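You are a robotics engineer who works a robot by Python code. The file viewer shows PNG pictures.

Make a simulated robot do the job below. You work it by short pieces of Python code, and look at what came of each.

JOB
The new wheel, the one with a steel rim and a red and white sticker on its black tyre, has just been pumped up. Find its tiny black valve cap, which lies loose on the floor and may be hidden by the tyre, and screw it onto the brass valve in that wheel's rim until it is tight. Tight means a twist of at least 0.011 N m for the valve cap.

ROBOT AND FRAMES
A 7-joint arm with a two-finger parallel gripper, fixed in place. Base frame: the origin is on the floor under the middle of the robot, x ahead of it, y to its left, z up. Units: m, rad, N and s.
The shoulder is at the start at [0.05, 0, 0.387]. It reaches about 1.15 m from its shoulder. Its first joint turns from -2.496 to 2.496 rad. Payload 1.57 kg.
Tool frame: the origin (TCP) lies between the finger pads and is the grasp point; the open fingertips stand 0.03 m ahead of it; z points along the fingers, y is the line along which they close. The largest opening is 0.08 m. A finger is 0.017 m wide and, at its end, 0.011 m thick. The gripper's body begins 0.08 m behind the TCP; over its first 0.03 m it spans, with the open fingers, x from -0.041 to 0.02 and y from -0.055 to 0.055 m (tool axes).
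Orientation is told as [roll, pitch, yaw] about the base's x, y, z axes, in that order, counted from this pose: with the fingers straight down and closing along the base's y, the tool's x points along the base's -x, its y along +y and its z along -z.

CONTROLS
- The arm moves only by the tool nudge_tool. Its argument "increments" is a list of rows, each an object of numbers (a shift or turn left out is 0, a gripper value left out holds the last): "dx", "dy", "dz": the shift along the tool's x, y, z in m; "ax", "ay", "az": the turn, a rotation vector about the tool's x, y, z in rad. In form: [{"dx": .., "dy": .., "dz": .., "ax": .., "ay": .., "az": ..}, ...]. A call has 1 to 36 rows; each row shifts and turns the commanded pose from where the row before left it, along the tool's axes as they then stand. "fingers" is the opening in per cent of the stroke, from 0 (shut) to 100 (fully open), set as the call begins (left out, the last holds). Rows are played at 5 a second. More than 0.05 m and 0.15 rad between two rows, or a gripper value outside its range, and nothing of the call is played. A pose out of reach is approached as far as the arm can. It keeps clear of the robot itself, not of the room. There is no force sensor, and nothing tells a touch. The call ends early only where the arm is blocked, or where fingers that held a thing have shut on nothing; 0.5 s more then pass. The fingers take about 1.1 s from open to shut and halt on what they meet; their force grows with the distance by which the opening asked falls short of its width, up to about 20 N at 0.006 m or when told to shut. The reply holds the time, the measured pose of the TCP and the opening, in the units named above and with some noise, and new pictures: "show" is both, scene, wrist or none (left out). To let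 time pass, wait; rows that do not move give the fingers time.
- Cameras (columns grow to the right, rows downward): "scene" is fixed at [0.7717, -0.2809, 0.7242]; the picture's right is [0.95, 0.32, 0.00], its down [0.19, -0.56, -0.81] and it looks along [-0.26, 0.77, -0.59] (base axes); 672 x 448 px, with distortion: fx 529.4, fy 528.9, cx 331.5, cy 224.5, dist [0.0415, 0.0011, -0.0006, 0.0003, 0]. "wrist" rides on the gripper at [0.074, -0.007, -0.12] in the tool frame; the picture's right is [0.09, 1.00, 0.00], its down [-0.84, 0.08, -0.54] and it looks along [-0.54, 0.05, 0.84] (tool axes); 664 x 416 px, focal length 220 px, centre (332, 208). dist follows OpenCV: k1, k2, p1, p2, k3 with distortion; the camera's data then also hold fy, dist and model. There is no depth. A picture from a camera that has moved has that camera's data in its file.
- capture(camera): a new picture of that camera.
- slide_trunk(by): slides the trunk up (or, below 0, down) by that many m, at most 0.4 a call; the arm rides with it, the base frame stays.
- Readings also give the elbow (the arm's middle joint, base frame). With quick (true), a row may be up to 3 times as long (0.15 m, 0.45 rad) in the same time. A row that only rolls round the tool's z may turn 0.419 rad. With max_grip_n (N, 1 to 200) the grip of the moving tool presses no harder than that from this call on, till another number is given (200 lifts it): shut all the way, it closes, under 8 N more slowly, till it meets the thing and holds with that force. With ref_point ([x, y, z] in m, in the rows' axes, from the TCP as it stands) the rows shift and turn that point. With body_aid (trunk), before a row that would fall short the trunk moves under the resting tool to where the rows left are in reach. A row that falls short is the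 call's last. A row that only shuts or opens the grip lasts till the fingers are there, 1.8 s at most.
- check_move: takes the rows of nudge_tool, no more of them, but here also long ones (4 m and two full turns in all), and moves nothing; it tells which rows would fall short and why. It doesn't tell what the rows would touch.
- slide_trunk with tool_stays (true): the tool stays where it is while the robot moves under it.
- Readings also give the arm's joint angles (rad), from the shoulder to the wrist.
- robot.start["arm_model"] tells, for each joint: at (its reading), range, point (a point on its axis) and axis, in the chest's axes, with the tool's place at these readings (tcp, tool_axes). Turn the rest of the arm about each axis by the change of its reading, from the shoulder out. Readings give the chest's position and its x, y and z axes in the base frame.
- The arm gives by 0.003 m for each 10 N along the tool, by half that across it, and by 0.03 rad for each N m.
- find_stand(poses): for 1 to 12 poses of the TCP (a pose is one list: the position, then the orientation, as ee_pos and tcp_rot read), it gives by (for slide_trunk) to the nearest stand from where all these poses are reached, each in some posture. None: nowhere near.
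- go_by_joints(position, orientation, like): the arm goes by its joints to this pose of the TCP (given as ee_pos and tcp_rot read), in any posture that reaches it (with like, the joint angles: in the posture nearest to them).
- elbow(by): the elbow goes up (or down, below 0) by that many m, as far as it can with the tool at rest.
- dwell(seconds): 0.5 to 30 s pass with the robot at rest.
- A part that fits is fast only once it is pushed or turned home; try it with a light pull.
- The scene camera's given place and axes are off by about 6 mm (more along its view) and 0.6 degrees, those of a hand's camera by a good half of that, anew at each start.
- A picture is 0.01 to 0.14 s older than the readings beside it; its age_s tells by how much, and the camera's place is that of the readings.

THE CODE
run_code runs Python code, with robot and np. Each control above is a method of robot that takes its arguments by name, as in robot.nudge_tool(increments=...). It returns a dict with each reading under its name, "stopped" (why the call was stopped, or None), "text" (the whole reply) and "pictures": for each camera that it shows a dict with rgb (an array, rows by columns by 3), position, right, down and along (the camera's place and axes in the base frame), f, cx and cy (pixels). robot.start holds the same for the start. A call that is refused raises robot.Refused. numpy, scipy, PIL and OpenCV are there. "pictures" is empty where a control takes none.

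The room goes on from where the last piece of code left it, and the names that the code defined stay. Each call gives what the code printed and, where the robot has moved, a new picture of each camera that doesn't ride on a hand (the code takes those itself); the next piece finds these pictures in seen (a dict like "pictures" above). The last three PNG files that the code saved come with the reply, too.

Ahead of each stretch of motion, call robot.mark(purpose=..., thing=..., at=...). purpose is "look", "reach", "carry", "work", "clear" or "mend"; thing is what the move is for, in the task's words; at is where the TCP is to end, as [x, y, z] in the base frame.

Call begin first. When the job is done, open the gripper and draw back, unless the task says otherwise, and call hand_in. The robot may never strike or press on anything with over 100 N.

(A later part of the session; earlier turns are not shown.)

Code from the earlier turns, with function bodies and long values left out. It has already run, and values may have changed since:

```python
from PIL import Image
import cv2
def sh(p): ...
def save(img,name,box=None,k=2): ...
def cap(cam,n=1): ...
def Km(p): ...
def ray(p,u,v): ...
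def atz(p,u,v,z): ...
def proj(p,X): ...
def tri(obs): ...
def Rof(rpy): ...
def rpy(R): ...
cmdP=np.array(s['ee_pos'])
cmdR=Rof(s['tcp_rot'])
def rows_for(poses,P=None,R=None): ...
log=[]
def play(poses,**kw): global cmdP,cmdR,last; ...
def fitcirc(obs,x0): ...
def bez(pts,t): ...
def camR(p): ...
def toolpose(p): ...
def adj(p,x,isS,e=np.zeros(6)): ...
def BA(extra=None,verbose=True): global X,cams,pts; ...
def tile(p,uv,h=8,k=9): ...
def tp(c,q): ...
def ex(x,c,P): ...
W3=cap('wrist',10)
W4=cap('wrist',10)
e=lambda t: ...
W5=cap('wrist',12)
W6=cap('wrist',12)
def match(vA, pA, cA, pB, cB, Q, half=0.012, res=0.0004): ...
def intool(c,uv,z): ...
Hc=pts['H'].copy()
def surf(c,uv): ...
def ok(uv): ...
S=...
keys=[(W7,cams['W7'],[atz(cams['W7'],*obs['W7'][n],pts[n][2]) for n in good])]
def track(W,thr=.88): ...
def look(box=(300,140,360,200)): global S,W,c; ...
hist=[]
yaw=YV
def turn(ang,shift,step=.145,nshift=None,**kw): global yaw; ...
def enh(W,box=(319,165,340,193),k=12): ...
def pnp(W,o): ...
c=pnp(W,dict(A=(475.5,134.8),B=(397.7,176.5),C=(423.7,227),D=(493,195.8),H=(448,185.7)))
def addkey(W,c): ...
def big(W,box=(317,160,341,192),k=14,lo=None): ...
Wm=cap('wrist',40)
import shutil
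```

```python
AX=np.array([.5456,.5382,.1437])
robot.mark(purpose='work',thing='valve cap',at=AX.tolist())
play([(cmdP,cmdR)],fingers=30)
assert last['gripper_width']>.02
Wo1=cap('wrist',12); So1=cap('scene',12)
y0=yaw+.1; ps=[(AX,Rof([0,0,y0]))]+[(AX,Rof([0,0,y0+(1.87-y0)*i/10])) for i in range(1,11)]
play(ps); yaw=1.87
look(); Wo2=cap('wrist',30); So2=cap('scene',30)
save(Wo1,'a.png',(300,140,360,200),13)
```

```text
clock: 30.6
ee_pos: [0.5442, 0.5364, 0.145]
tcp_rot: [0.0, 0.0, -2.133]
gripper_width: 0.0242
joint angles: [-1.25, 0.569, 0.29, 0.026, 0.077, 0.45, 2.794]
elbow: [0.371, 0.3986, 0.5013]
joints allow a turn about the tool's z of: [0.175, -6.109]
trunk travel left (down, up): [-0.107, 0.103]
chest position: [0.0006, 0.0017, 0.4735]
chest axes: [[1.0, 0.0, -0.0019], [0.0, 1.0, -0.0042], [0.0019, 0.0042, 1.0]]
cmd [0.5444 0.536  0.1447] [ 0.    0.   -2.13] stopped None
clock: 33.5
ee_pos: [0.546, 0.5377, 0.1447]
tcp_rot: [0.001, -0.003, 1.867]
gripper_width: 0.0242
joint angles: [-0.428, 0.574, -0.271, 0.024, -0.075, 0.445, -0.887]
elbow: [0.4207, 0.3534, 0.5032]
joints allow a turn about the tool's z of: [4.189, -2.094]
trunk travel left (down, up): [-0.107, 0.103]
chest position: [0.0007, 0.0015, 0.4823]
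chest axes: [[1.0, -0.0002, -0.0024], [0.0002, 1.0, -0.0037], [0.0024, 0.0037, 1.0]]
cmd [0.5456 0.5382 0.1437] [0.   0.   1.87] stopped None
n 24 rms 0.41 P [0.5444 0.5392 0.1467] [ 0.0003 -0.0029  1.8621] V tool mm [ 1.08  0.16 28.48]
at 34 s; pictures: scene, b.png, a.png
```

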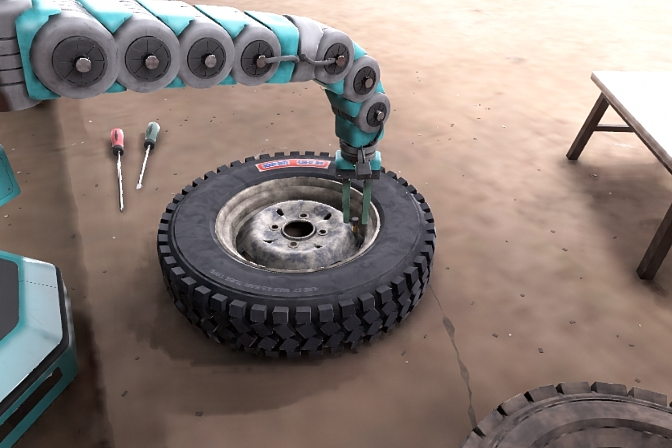

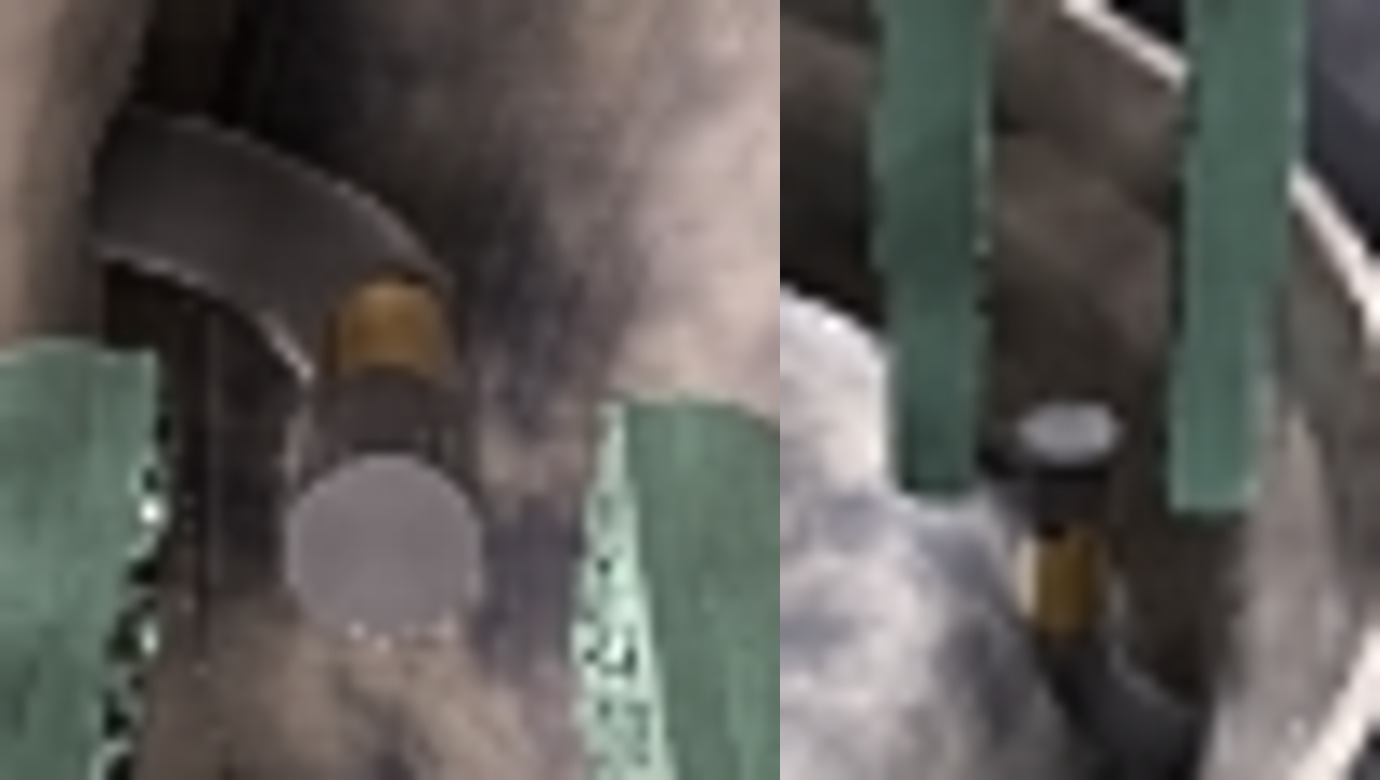

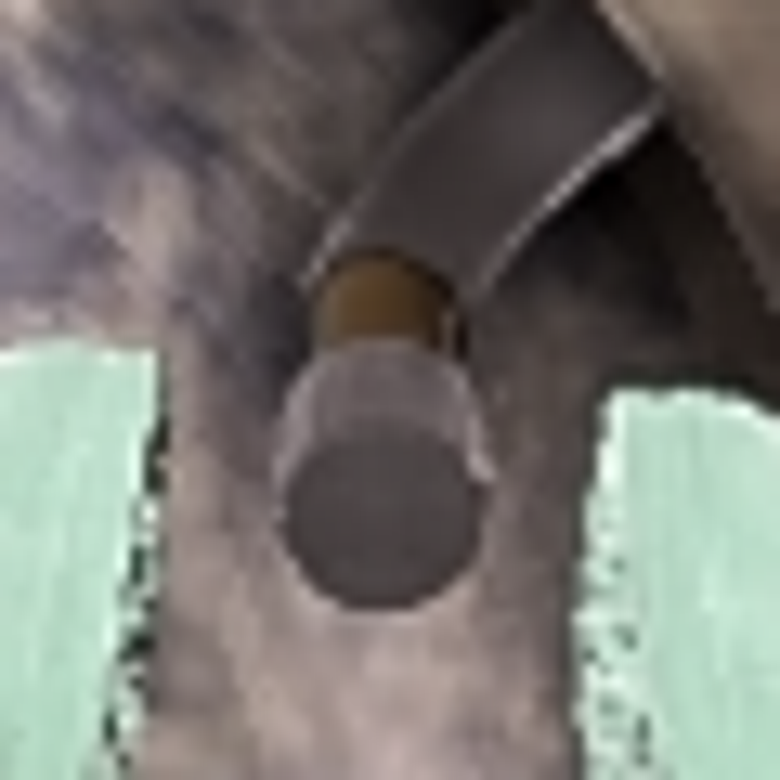

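```python
play([(cmdP,cmdR)],fingers=0,max_grip_n=10)
look(); shutil.copy('b.png','a.png')
ecc=np.array([.001,0,0])
turn(3.0,[0,0,0])
look()
```

```text
clock: 34.8
ee_pos: [0.5456, 0.538, 0.1446]
tcp_rot: [0.002, 0.0, 1.867]
gripper_width: 0.0117
joint angles: [-0.431, 0.574, -0.269, 0.023, -0.08, 0.449, -0.887]
elbow: [0.423, 0.3555, 0.505]
joints allow a turn about the tool's z of: [4.189, -2.094]
trunk travel left (down, up): [-0.117, 0.093]
chest position: [0.0006, 0.0015, 0.4823]
chest axes: [[1.0, 0.0, -0.0024], [-0.0001, 1.0, -0.0037], [0.0024, 0.0037, 1.0]]
cmd [0.5456 0.5382 0.1437] [0.   0.   1.87] stopped None
n 27 rms 0.45 P [0.5439 0.5397 0.146 ] [0.0035 0.0018 1.8624] V tool mm [ 1.57 -0.3  27.79]
clock: 39.4
ee_pos: [0.5469, 0.5374, 0.1436]
tcp_rot: [-0.002, 0.006, -1.134]
gripper_width: 0.0116
joint angles: [-1.152, 0.557, 0.225, 0.049, 0.054, 0.426, 1.822]
elbow: [0.384, 0.4, 0.5141]
joints allow a turn about the tool's z of: [1.222, -5.061]
trunk travel left (down, up): [-0.117, 0.093]
chest position: [0.0004, 0.0017, 0.4822]
chest axes: [[1.0, -0.0002, -0.0018], [0.0002, 1.0, -0.0041], [0.0018, 0.0041, 1.0]]
cmd [0.5463 0.5363 0.1437] [ 0.    0.   -1.13] stopped None
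n 14 rms 0.79 P [0.5445 0.5381 0.1447] [-0.0083  0.0043 -1.1397] V tool mm [-0.1   0.24 26.47]
at 39 s; pictures: scene, a.png, b.png
```

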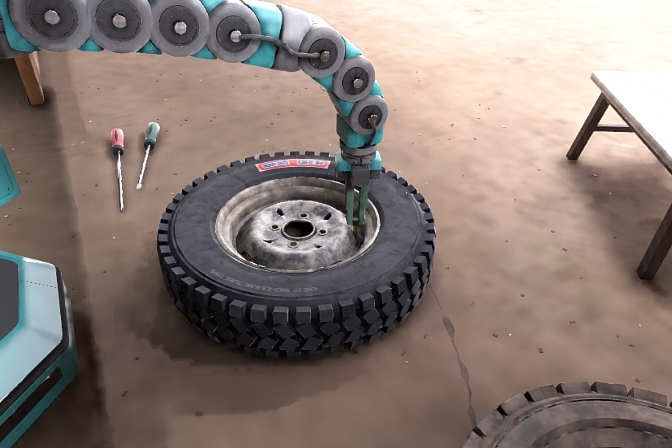

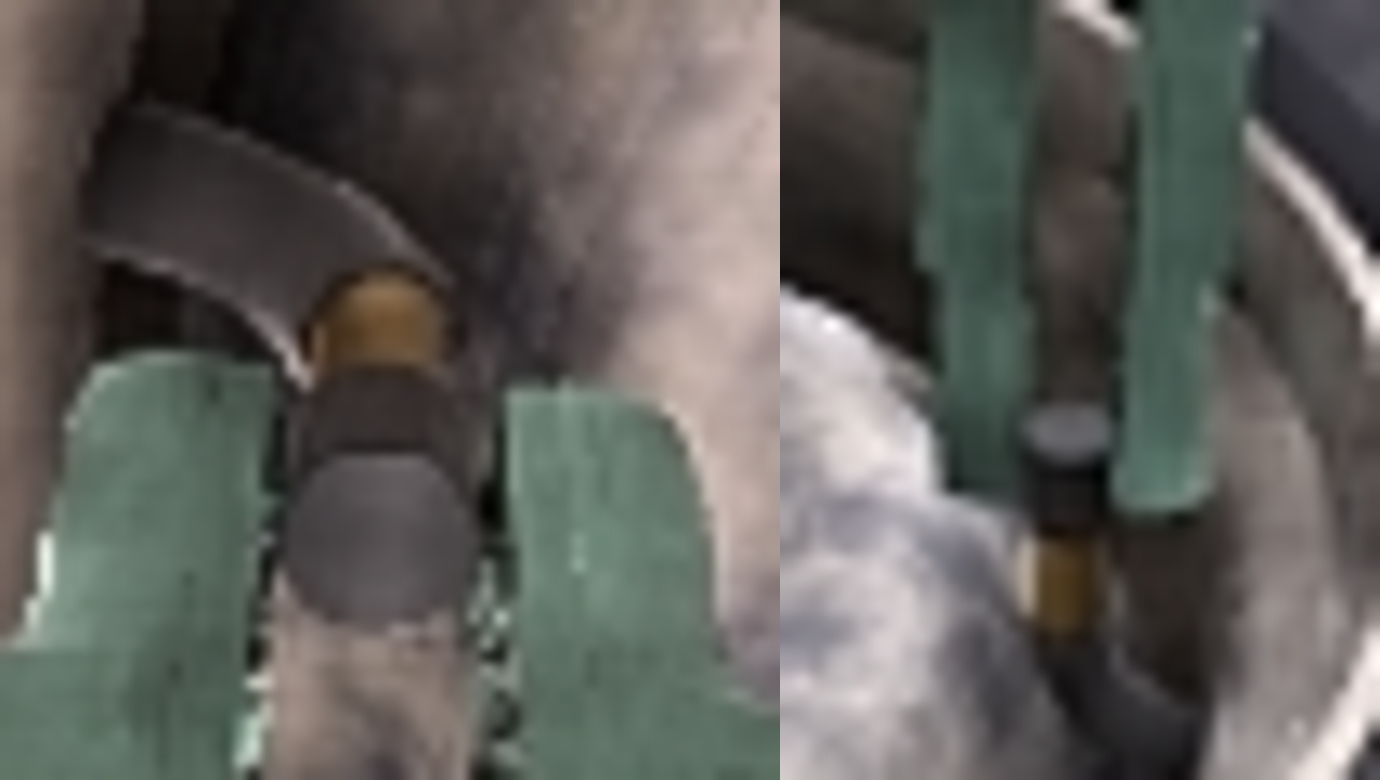

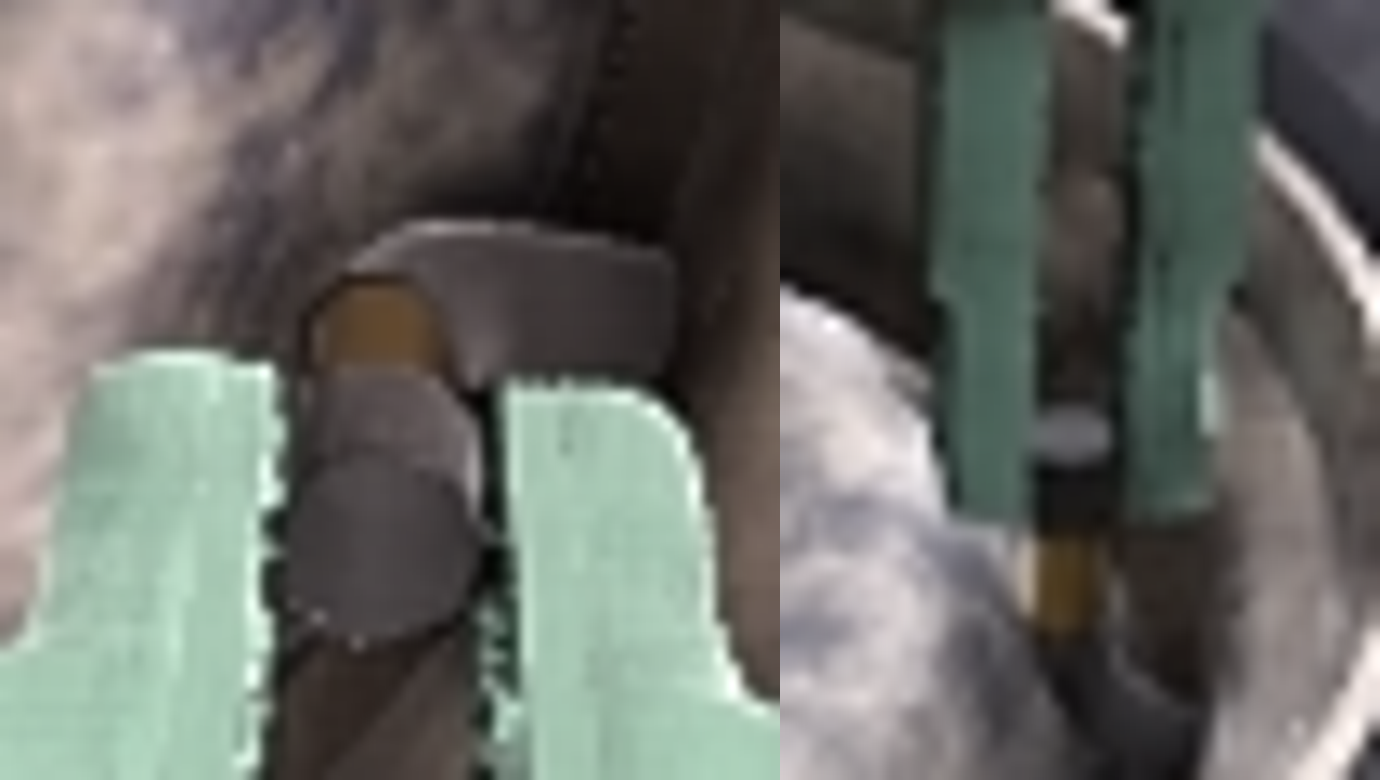

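```python
print(len(hist),[round(rpy(toolpose(h[0])[1])[2],2) for h in hist])
idx=[7,9,11,12,13]
def crop(p,box,k,g=1.6,it=cv2.INTER_NEAREST):
    return cv2.resize(np.clip(p['rgb'][box[1]:box[3],box[0]:box[2]]*g,0,255).astype(np.uint8),None,fx=k,fy=k,interpolation=it)
Image.fromarray(np.hstack([crop(hist[i][1],(349,213,362,236),20) for i in idx])).save('a.png')
for i in idx:
    g=hist[i][1]['rgb'][214:229,354:357].mean((1,2)); print(i,g.round())
Image.fromarray(np.hstack([crop(hist[i][0],(317,152,343,194),22) for i in (9,13)])).save('b.png')
Image.fromarray(np.hstack([crop(hist[i][0],(317,152,343,194),18) for i in (7,11,12)])).save('c.png')
```

```text
14 [np.float64(-2.83), np.float64(-2.84), np.float64(-2.84), np.float64(-2.84), np.float64(-2.84), np.float64(-2.84), np.float64(-2.84), np.float64(1.87), np.float64(-0.13), np.float64(-1.14), np.float64(-2.14), np.float64(1.86), np.float64(1.86), np.float64(-1.14)]
7 [43. 46. 57. 87. 91. 92. 57. 27. 32. 32. 31. 34. 59. 51. 49.]
9 [32. 36. 40. 81. 96. 97. 60. 10. 17. 18. 21. 15. 40. 51. 49.]
11 [ 43.  42.  47. 114. 129. 130.  85.  22.  31.  32.  33.  38.  50.  51.  49.]
12 [ 46.  50.  52.  89.  99. 100.  64.  19.  27.  28.  31.  21.  42.  52.  49.]
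13 [ 32.  37.  34.  77. 100. 100.  73.  24.  25.  26.  25.  29.  47.  51.  50.]
at 39 s; pictures: a.png, b.png, c.png
```

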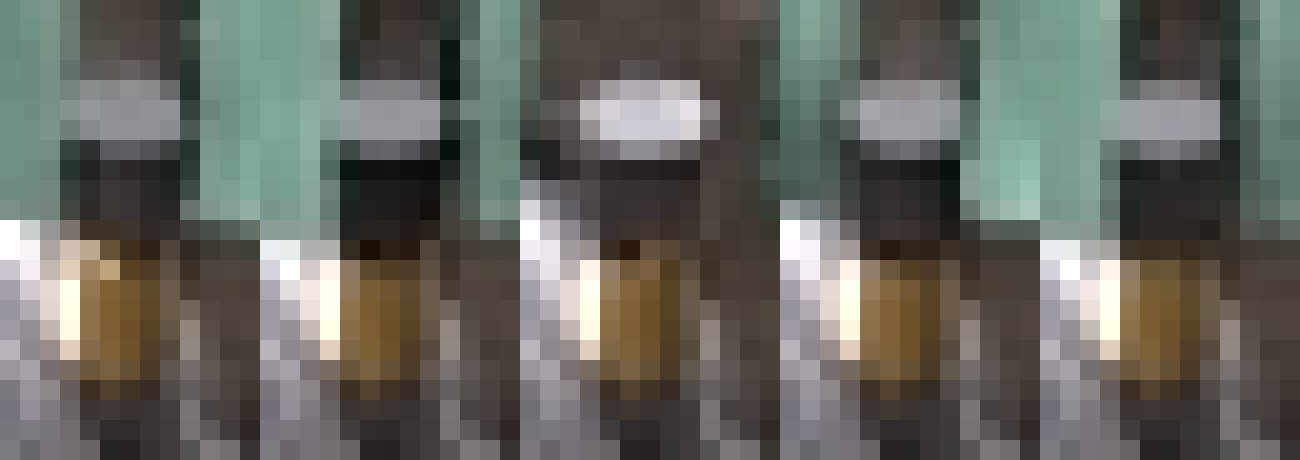

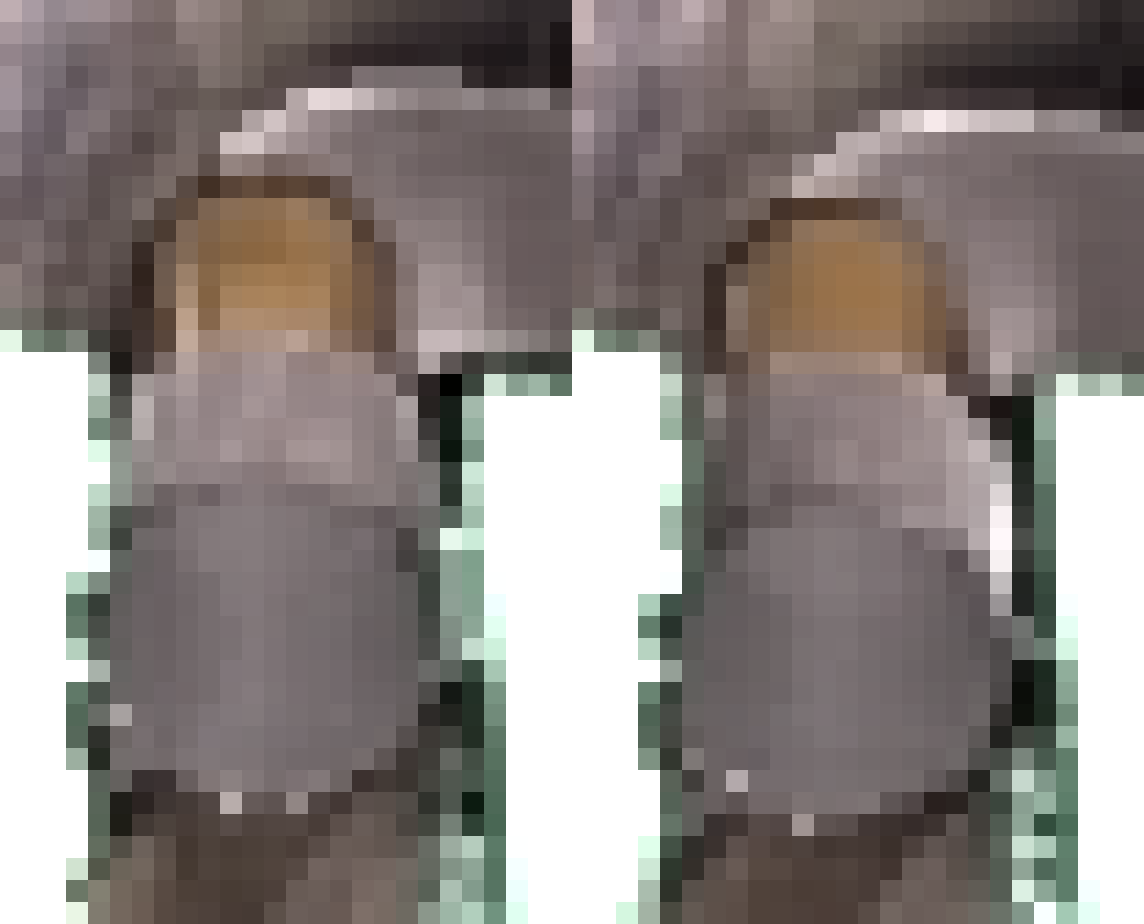

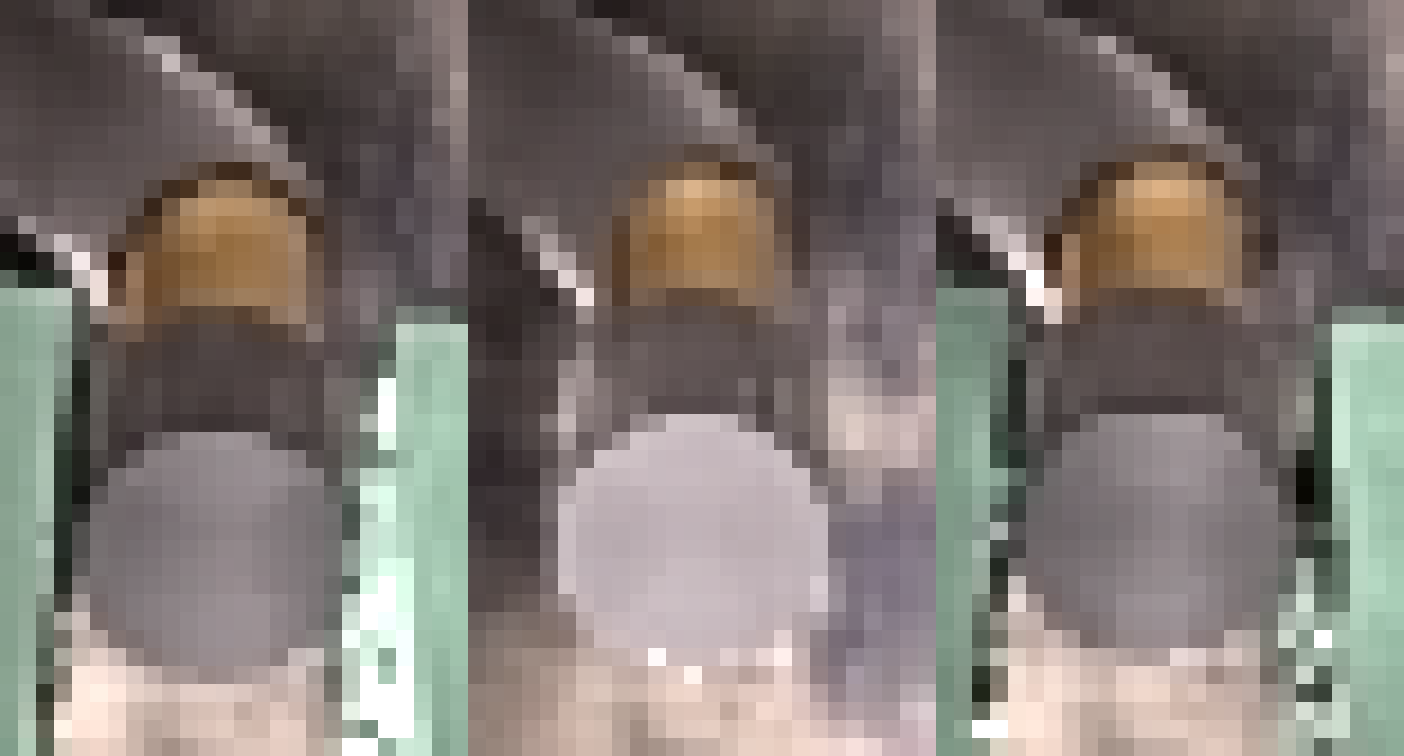

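```python
def caph(S):
    g=S['rgb'][214:229,354:357].mean((1,2)); b=g[4:6].mean(); dk=g[8:10].mean(); bg=g[0:2].mean()
    top=4-((g[2:4]-bg)/(b-bg)).sum(); bot=6+((g[6:8]-dk)/(b-dk)).sum()
    print(g.round(),'top %.2f bot %.2f mid %.2f'%(top,bot,(top+bot)/2))
for i in idx: caph(hist[i][1])
turn(1.0,[0,0,0]); look(); shutil.copy('b.png','a.png')
def rewind(to,z):
    global yaw
    play([(cmdP,cmdR)],fingers=30)
    assert last['gripper_width']>.02
    A=np.r_[AX[:2],z]; y0=yaw+.1; n=int(np.ceil((to-y0)/.41))
    play([(A,Rof([0,0,y0]))]+[(A,Rof([0,0,y0+(to-y0)*i/n])) for i in range(1,n+1)]); yaw=to
AX[:2]=[.5456,.5378]
rewind(3.45,.1430); look()
```

```text
[43. 46. 57. 87. 91. 92. 57. 27. 32. 32. 31. 34. 59. 51. 49.] top 2.83 bot 6.34 mid 4.58
[32. 36. 40. 81. 96. 97. 60. 10. 17. 18. 21. 15. 40. 51. 49.] top 3.15 bot 6.45 mid 4.80
[ 43.  42.  47. 114. 129. 130.  85.  22.  31.  32.  33.  38.  50.  51.  49.] top 3.12 bot 6.45 mid 4.79
[ 46.  50.  52.  89.  99. 100.  64.  19.  27.  28.  31.  21.  42.  52.  49.] top 3.12 bot 6.39 mid 4.75
[ 32.  37.  34.  77. 100. 100.  73.  24.  25.  26.  25.  29.  47.  51.  50.] top 3.37 bot 6.61 mid 4.99
clock: 41.2
ee_pos: [0.5457, 0.5377, 0.1436]
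tcp_rot: [0.002, 0.004, -2.134]
gripper_width: 0.0118
joint angles: [-1.204, 0.559, 0.258, 0.042, 0.056, 0.435, 2.808]
elbow: [0.3752, 0.4, 0.5076]
joints allow a turn about the tool's z of: [0.175, -6.109]
trunk travel left (down, up): [-0.117, 0.093]
chest position: [0.0009, 0.0015, 0.474]
chest axes: [[1.0, -0.0001, -0.0016], [0.0, 1.0, -0.0038], [0.0016, 0.0038, 1.0]]
cmd [0.5454 0.5364 0.1437] [ 0.    0.   -2.13] stopped None
n 18 rms 0.87 P [0.5433 0.5369 0.144 ] [-0.0023  0.0021 -2.1466] V tool mm [ 1.68  0.38 25.79]
clock: 41.9
ee_pos: [0.5462, 0.5365, 0.1432]
tcp_rot: [0.003, 0.001, -2.133]
gripper_width: 0.0235
joint angles: [-1.204, 0.559, 0.258, 0.044, 0.052, 0.435, 2.808]
elbow: [0.3747, 0.4032, 0.5088]
joints allow a turn about the tool's z of: [0.175, -6.109]
trunk travel left (down, up): [-0.109, 0.101]
chest position: [0.0011, 0.0018, 0.4742]
chest axes: [[1.0, -0.0001, -0.0019], [0.0001, 1.0, -0.0042], [0.0019, 0.0042, 1.0]]
cmd [0.5454 0.5364 0.1437] [ 0.    0.   -2.13] stopped None
clock: 45.9
ee_pos: [0.5436, 0.5375, 0.1428]
tcp_rot: [0.004, -0.002, -2.837]
gripper_width: 0.0235
joint angles: [-0.396, 0.574, -0.293, 0.019, -0.087, 0.457, -2.449]
elbow: [0.4213, 0.3511, 0.4959]
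joints allow a turn about the tool's z of: [5.76, -0.524]
trunk travel left (down, up): [-0.109, 0.101]
chest position: [0.0006, 0.001, 0.4709]
chest axes: [[1.0, 0.0, -0.0024], [0.0, 1.0, -0.0037], [0.0024, 0.0037, 1.0]]
cmd [0.5456 0.5378 0.143 ] [ 0.      0.     -2.8332] stopped None
n 29 rms 0.47 P [0.5423 0.5379 0.1435] [ 0.0027 -0.0031 -2.8421] V tool mm [ 2.32  0.34 25.26]
at 46 s; pictures: scene, a.png, b.png
```

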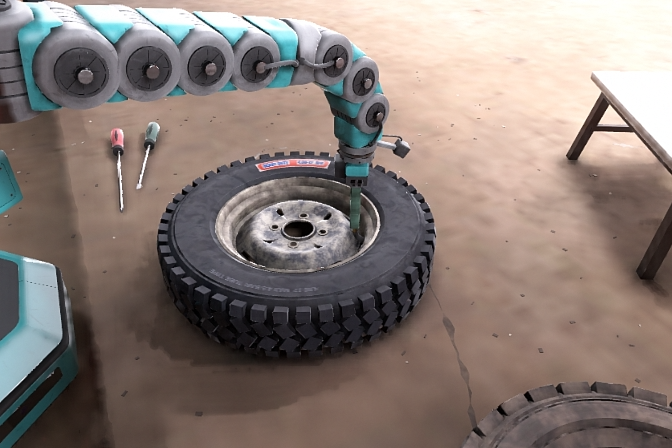

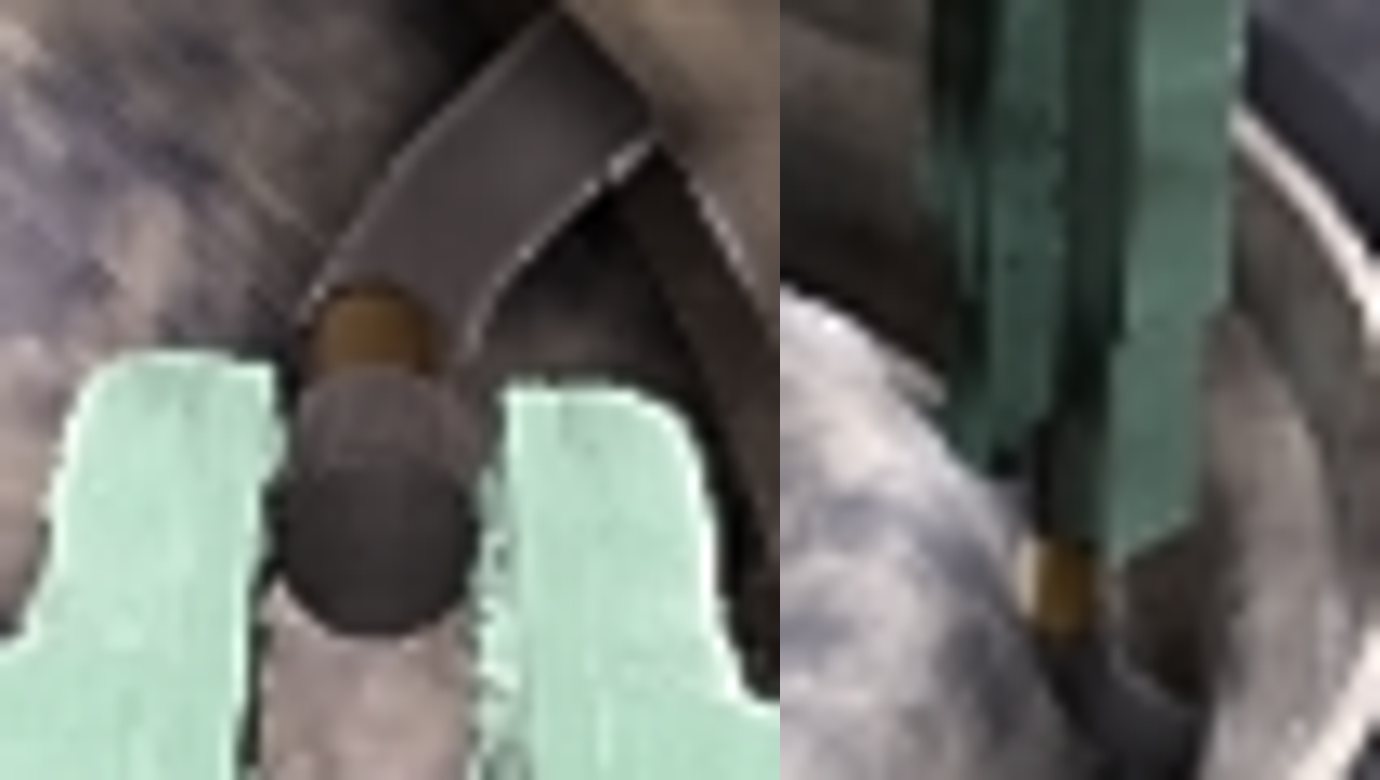

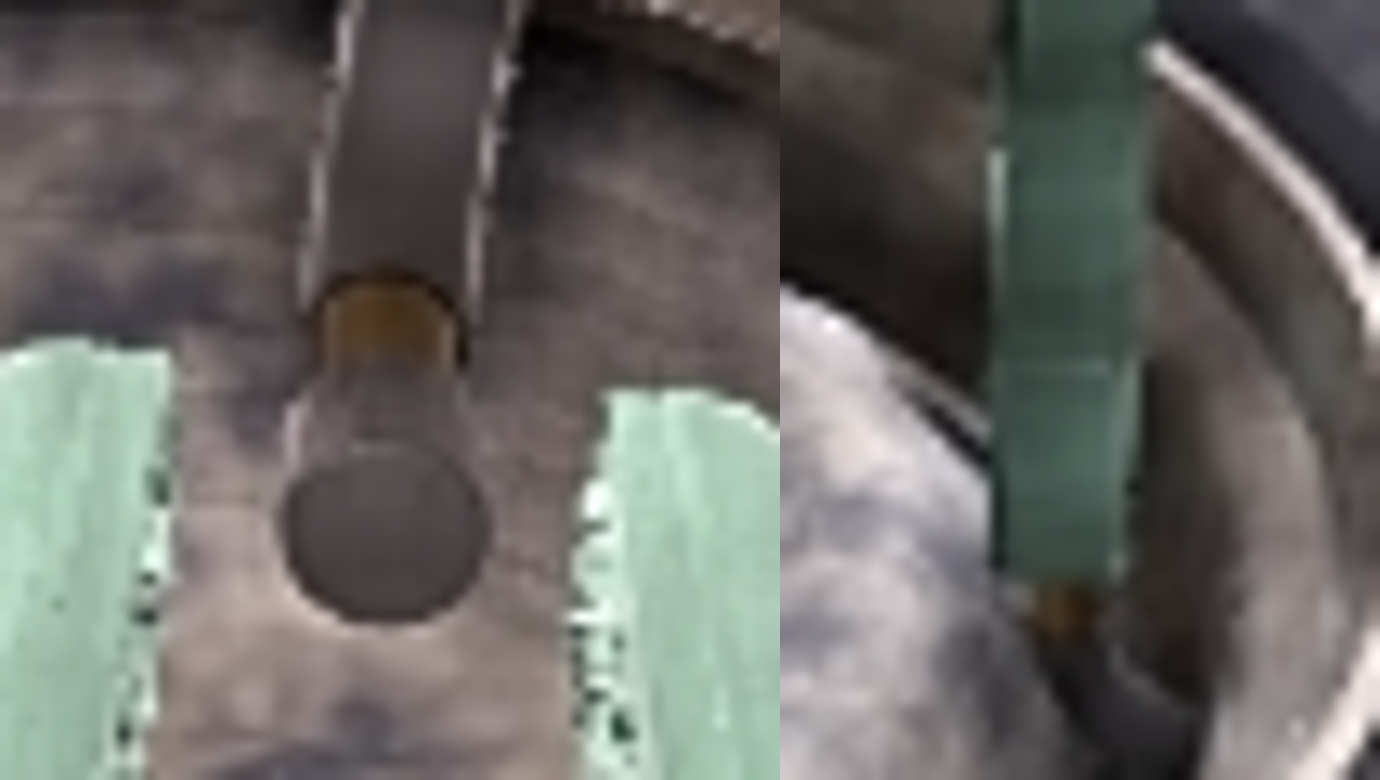

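```python
q=cmdP+cmdR@np.array([.0018,.0003,0])
play([(q,cmdR)]*4,fingers=0,max_grip_n=10)
assert last['gripper_width']<.0125
ecc=np.array([.0006,0,0])
turn(1.58,[-.0008,0,0]); look(); caph(S); shutil.copy('b.png','a.png')
turn(3.0,[-.0008,0,0],nshift=8); look(); caph(S)
```

```text
clock: 47.4
ee_pos: [0.5478, 0.5378, 0.143]
tcp_rot: [-0.002, 0.003, -2.831]
gripper_width: 0.0116
joint angles: [-0.435, 0.564, -0.265, 0.033, -0.061, 0.442, -2.475]
elbow: [0.4221, 0.3531, 0.5028]
joints allow a turn about the tool's z of: [5.76, -0.524]
trunk travel left (down, up): [-0.109, 0.101]
chest position: [0.0019, 0.0014, 0.4729]
chest axes: [[1.0, -0.0001, -0.0024], [0.0001, 1.0, -0.0037], [0.0024, 0.0037, 1.0]]
cmd [0.5474 0.5381 0.143 ] [ 0.      0.     -2.8332] stopped None
clock: 50.0
ee_pos: [0.545, 0.5372, 0.1432]
tcp_rot: [0.0, 0.002, 1.865]
gripper_width: 0.0116
joint angles: [-0.747, 0.525, -0.056, 0.093, -0.002, 0.396, -1.009]
elbow: [0.4106, 0.3807, 0.5291]
joints allow a turn about the tool's z of: [4.189, -2.094]
trunk travel left (down, up): [-0.109, 0.101]
chest position: [0.0017, 0.0013, 0.4728]
chest axes: [[1.0, 0.0, -0.002], [0.0, 1.0, -0.0037], [0.002, 0.0037, 1.0]]
cmd [0.547  0.5388 0.143 ] [0.   0.   1.87] stopped None
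n 27 rms 0.43 P [0.5444 0.5384 0.1448] [0.0006 0.0044 1.8629] V tool mm [ 0.12 -0.06 26.6 ]
[ 48.  53.  50.  87. 105. 105.  78.  27.  29.  31.  30.  34.  49.  54.  52.] top 3.34 bot 6.61 mid 4.98
clock: 55.1
ee_pos: [0.5452, 0.5383, 0.1412]
tcp_rot: [-0.001, 0.0, -1.128]
gripper_width: 0.0115
joint angles: [-1.201, 0.56, 0.255, 0.038, 0.058, 0.44, 1.805]
elbow: [0.3735, 0.3999, 0.5089]
joints allow a turn about the tool's z of: [1.222, -5.061]
trunk travel left (down, up): [-0.109, 0.101]
chest position: [0.0019, 0.0014, 0.472]
chest axes: [[1.0, -0.0001, -0.0021], [0.0001, 1.0, -0.0044], [0.0021, 0.0044, 1.0]]
cmd [0.5466 0.5377 0.143 ] [ 0.    0.   -1.13] stopped None
n 15 rms 0.66 P [0.5444 0.5388 0.143 ] [-0.0103  0.0019 -1.1372] V tool mm [-0.68  0.14 24.84]
[26. 31. 29. 63. 91. 92. 76. 26. 20. 22. 22. 23. 55. 53. 50.] top 3.45 bot 6.86 mid 5.16
at 55 s; pictures: scene, a.png, b.png
```

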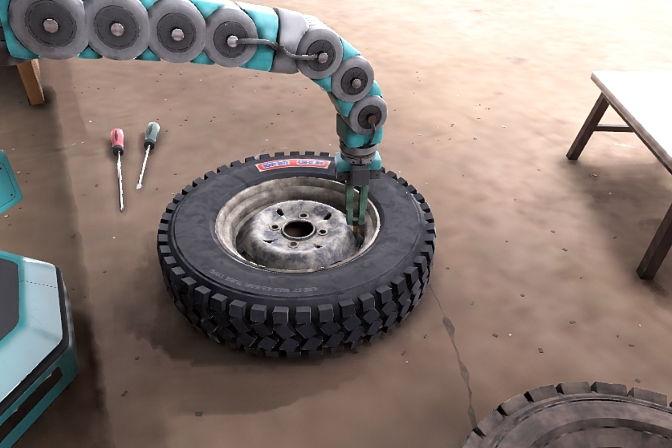

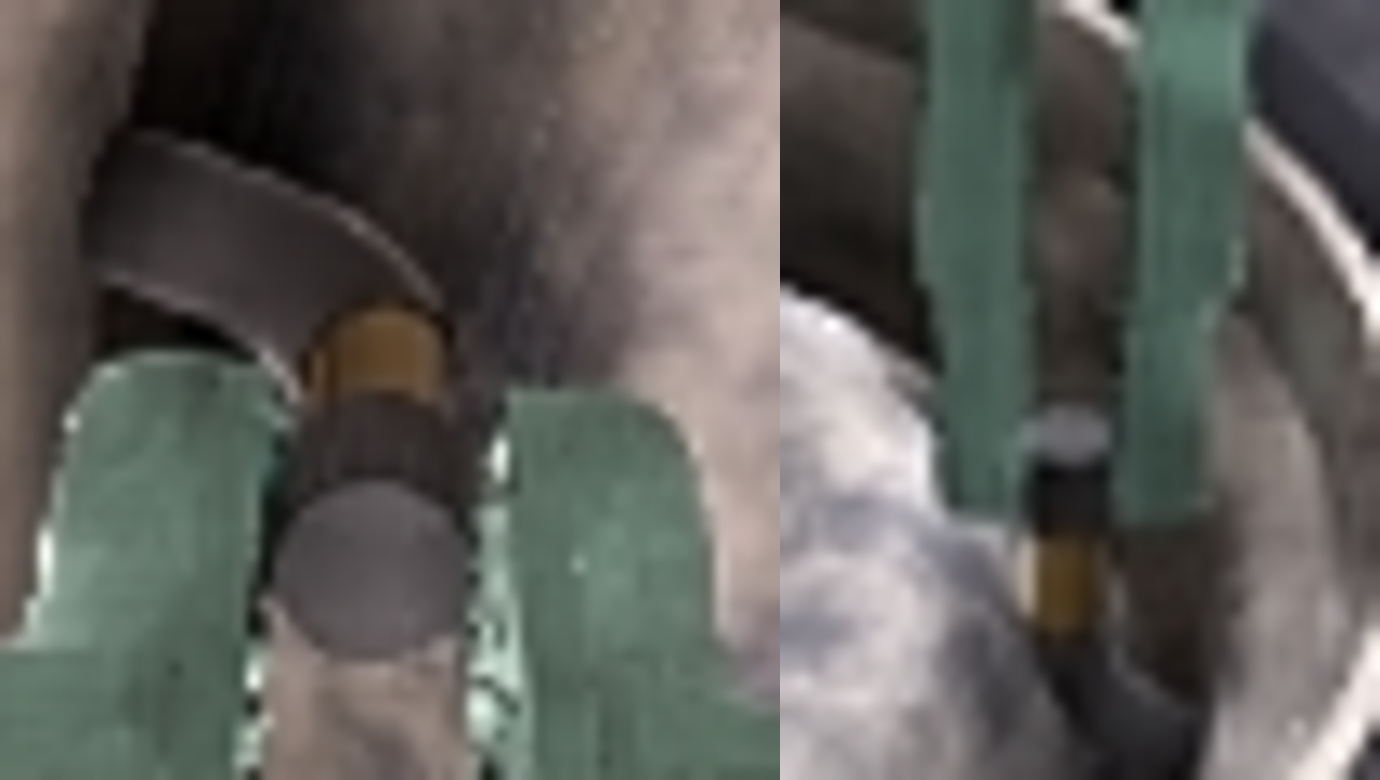

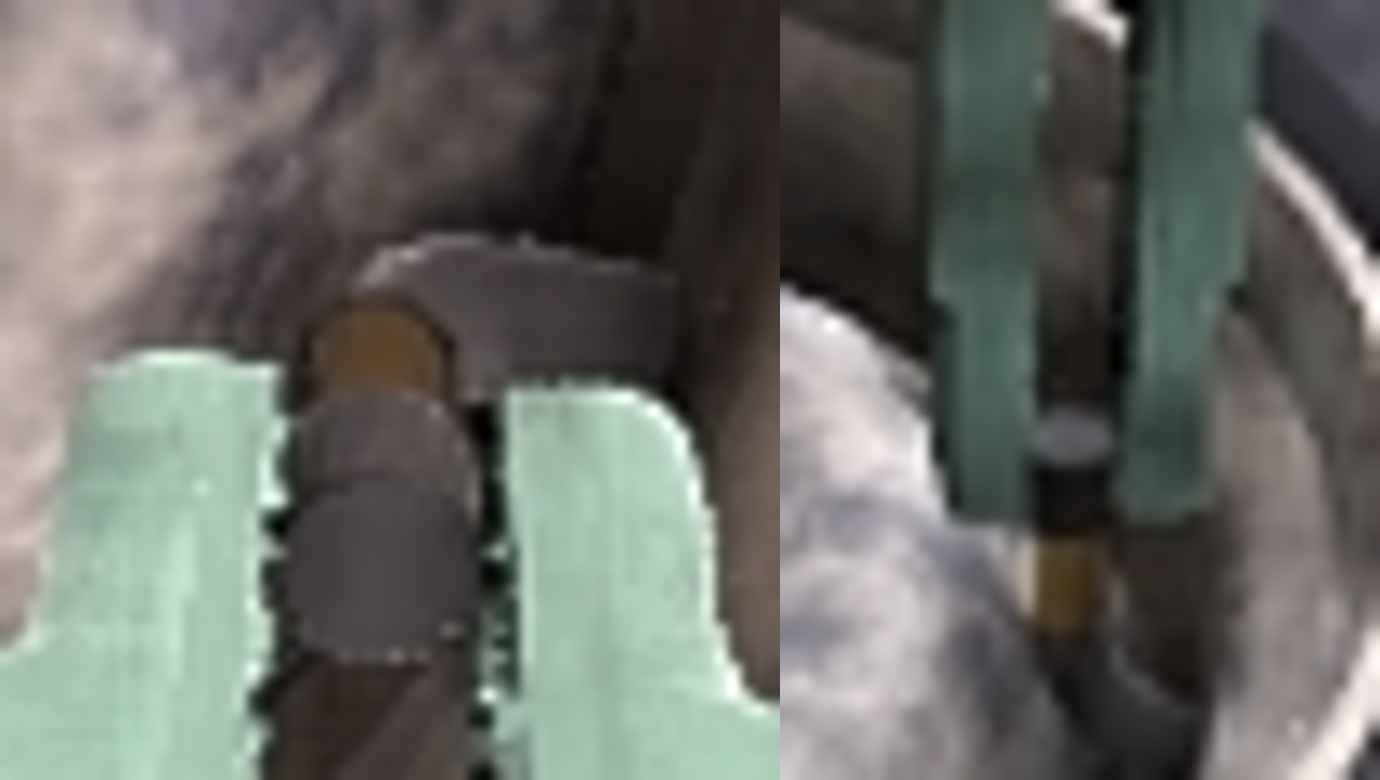

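```python
ecc=np.array([.0003,0,0])
turn(1.0,[0,0,-.0002]); look()
AX[:2]=[.5466,.5379]
rewind(3.45,.1424); look(); shutil.copy('b.png','c.png')
vt=c['R'].T@(pts['V']-c['P']); assert np.abs(vt[:2]).max()<.003
q=cmdP+cmdR@np.array([np.clip(vt[0]-.0006,-.001,.001),np.clip(vt[1],-.0007,.0007),0])
play([(q,cmdR)]*3,fingers=0,max_grip_n=10)
assert last['gripper_width']<.0125
ecc=np.array([.0004,0,0])
A=cmdP+cmdR@ecc; dA=np.r_[np.array([.5463,.5382])-A[:2],0]
turn(1.58,dA/2); look(); caph(S); shutil.copy('b.png','a.png')
turn(3.0,dA/2,nshift=8); look(); caph(S)
```

```text
clock: 57.0
ee_pos: [0.547, 0.5381, 0.1448]
tcp_rot: [-0.001, -0.003, -2.139]
gripper_width: 0.0117
joint angles: [-1.22, 0.569, 0.269, 0.026, 0.075, 0.449, 2.81]
elbow: [0.3729, 0.3994, 0.502]
joints allow a turn about the tool's z of: [0.175, -6.109]
trunk travel left (down, up): [-0.109, 0.101]
chest position: [0.0016, 0.0016, 0.4744]
chest axes: [[1.0, -0.0003, -0.0019], [0.0002, 1.0, -0.004], [0.0019, 0.004, 1.0]]
cmd [0.5463 0.5377 0.1428] [ 0.    0.   -2.13] stopped None
n 17 rms 0.73 P [0.5444 0.538  0.1445] [-0.0059 -0.0044 -2.1525] V tool mm [ 0.34  0.17 26.27]
clock: 58.6
ee_pos: [0.5473, 0.5386, 0.1444]
tcp_rot: [0.003, -0.004, -2.135]
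gripper_width: 0.0237
joint angles: [-1.216, 0.571, 0.265, 0.023, 0.075, 0.452, 2.81]
elbow: [0.3744, 0.4025, 0.4999]
joints allow a turn about the tool's z of: [0.175, -6.109]
trunk travel left (down, up): [-0.109, 0.101]
chest position: [0.0015, 0.0017, 0.4742]
chest axes: [[1.0, 0.0, -0.002], [0.0, 1.0, -0.0043], [0.002, 0.0043, 1.0]]
cmd [0.5463 0.5377 0.1428] [ 0.    0.   -2.13] stopped None
clock: 62.2
ee_pos: [0.5449, 0.5368, 0.1414]
tcp_rot: [-0.003, -0.003, -2.837]
gripper_width: 0.0237
joint angles: [-0.419, 0.571, -0.274, 0.026, -0.072, 0.447, -2.464]
elbow: [0.4255, 0.3534, 0.5024]
joints allow a turn about the tool's z of: [5.76, -0.524]
trunk travel left (down, up): [-0.109, 0.101]
chest position: [0.0017, 0.0025, 0.477]
chest axes: [[1.0, -0.0001, -0.0024], [0.0001, 1.0, -0.0037], [0.0024, 0.0037, 1.0]]
cmd [0.5466 0.5379 0.1424] [ 0.      0.     -2.8332] stopped None
n 27 rms 0.3 P [0.5445 0.537  0.1434] [-0.0033 -0.0034 -2.8416] V tool mm [ 0.48 -0.99 25.21]
clock: 63.8
ee_pos: [0.5452, 0.5373, 0.1425]
tcp_rot: [-0.002, 0.0, -2.837]
gripper_width: 0.0115
joint angles: [-0.421, 0.571, -0.276, 0.026, -0.075, 0.447, -2.463]
elbow: [0.421, 0.3515, 0.5019]
joints allow a turn about the tool's z of: [5.76, -0.524]
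trunk travel left (down, up): [-0.109, 0.101]
chest position: [0.0018, 0.0026, 0.477]
chest axes: [[1.0, 0.0, -0.0025], [0.0, 1.0, -0.0039], [0.0025, 0.0039, 1.0]]
cmd [0.5463 0.5385 0.1424] [ 0.      0.     -2.8332] stopped None
clock: 66.5
ee_pos: [0.5456, 0.5393, 0.1425]
tcp_rot: [0.001, 0.0, 1.862]
gripper_width: 0.0114
joint angles: [-0.778, 0.52, -0.033, 0.096, 0.002, 0.396, -1.019]
elbow: [0.4087, 0.3877, 0.5269]
joints allow a turn about the tool's z of: [4.189, -2.094]
trunk travel left (down, up): [-0.109, 0.101]
chest position: [0.0006, 0.0015, 0.4641]
chest axes: [[1.0, 0.0005, -0.002], [-0.0005, 1.0, -0.0041], [0.002, 0.0041, 1.0]]
cmd [0.5464 0.5388 0.1424] [0.   0.   1.87] stopped None
n 22 rms 0.41 P [0.5439 0.5397 0.144 ] [0.0016 0.0007 1.8588] V tool mm [ 1.67 -0.22 25.75]
[43. 46. 44. 72. 97. 98. 77. 19. 15. 19. 19. 24. 56. 53. 51.] top 3.49 bot 6.78 mid 5.13
clock: 71.2
ee_pos: [0.5467, 0.5372, 0.1432]
tcp_rot: [-0.001, 0.001, -1.138]
gripper_width: 0.0116
joint angles: [-1.246, 0.565, 0.288, 0.026, 0.077, 0.452, 1.798]
elbow: [0.3739, 0.4005, 0.4961]
joints allow a turn about the tool's z of: [1.222, -5.061]
trunk travel left (down, up): [-0.101, 0.109]
chest position: [0.0006, 0.0015, 0.4644]
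chest axes: [[1.0, -0.0001, -0.0017], [0.0001, 1.0, -0.0041], [0.0017, 0.0041, 1.0]]
cmd [0.5465 0.5378 0.1424] [ 0.    0.   -1.13] stopped None
n 15 rms 0.76 P [0.5447 0.5382 0.1429] [-0.0105  0.0049 -1.1446] V tool mm [-0.12  0.07 24.71]
[26. 31. 29. 61. 90. 90. 76. 31. 24. 25. 25. 25. 53. 52. 50.] top 3.44 bot 6.89 mid 5.17
at 71 s; pictures: scene, c.png, a.png, b.png
```

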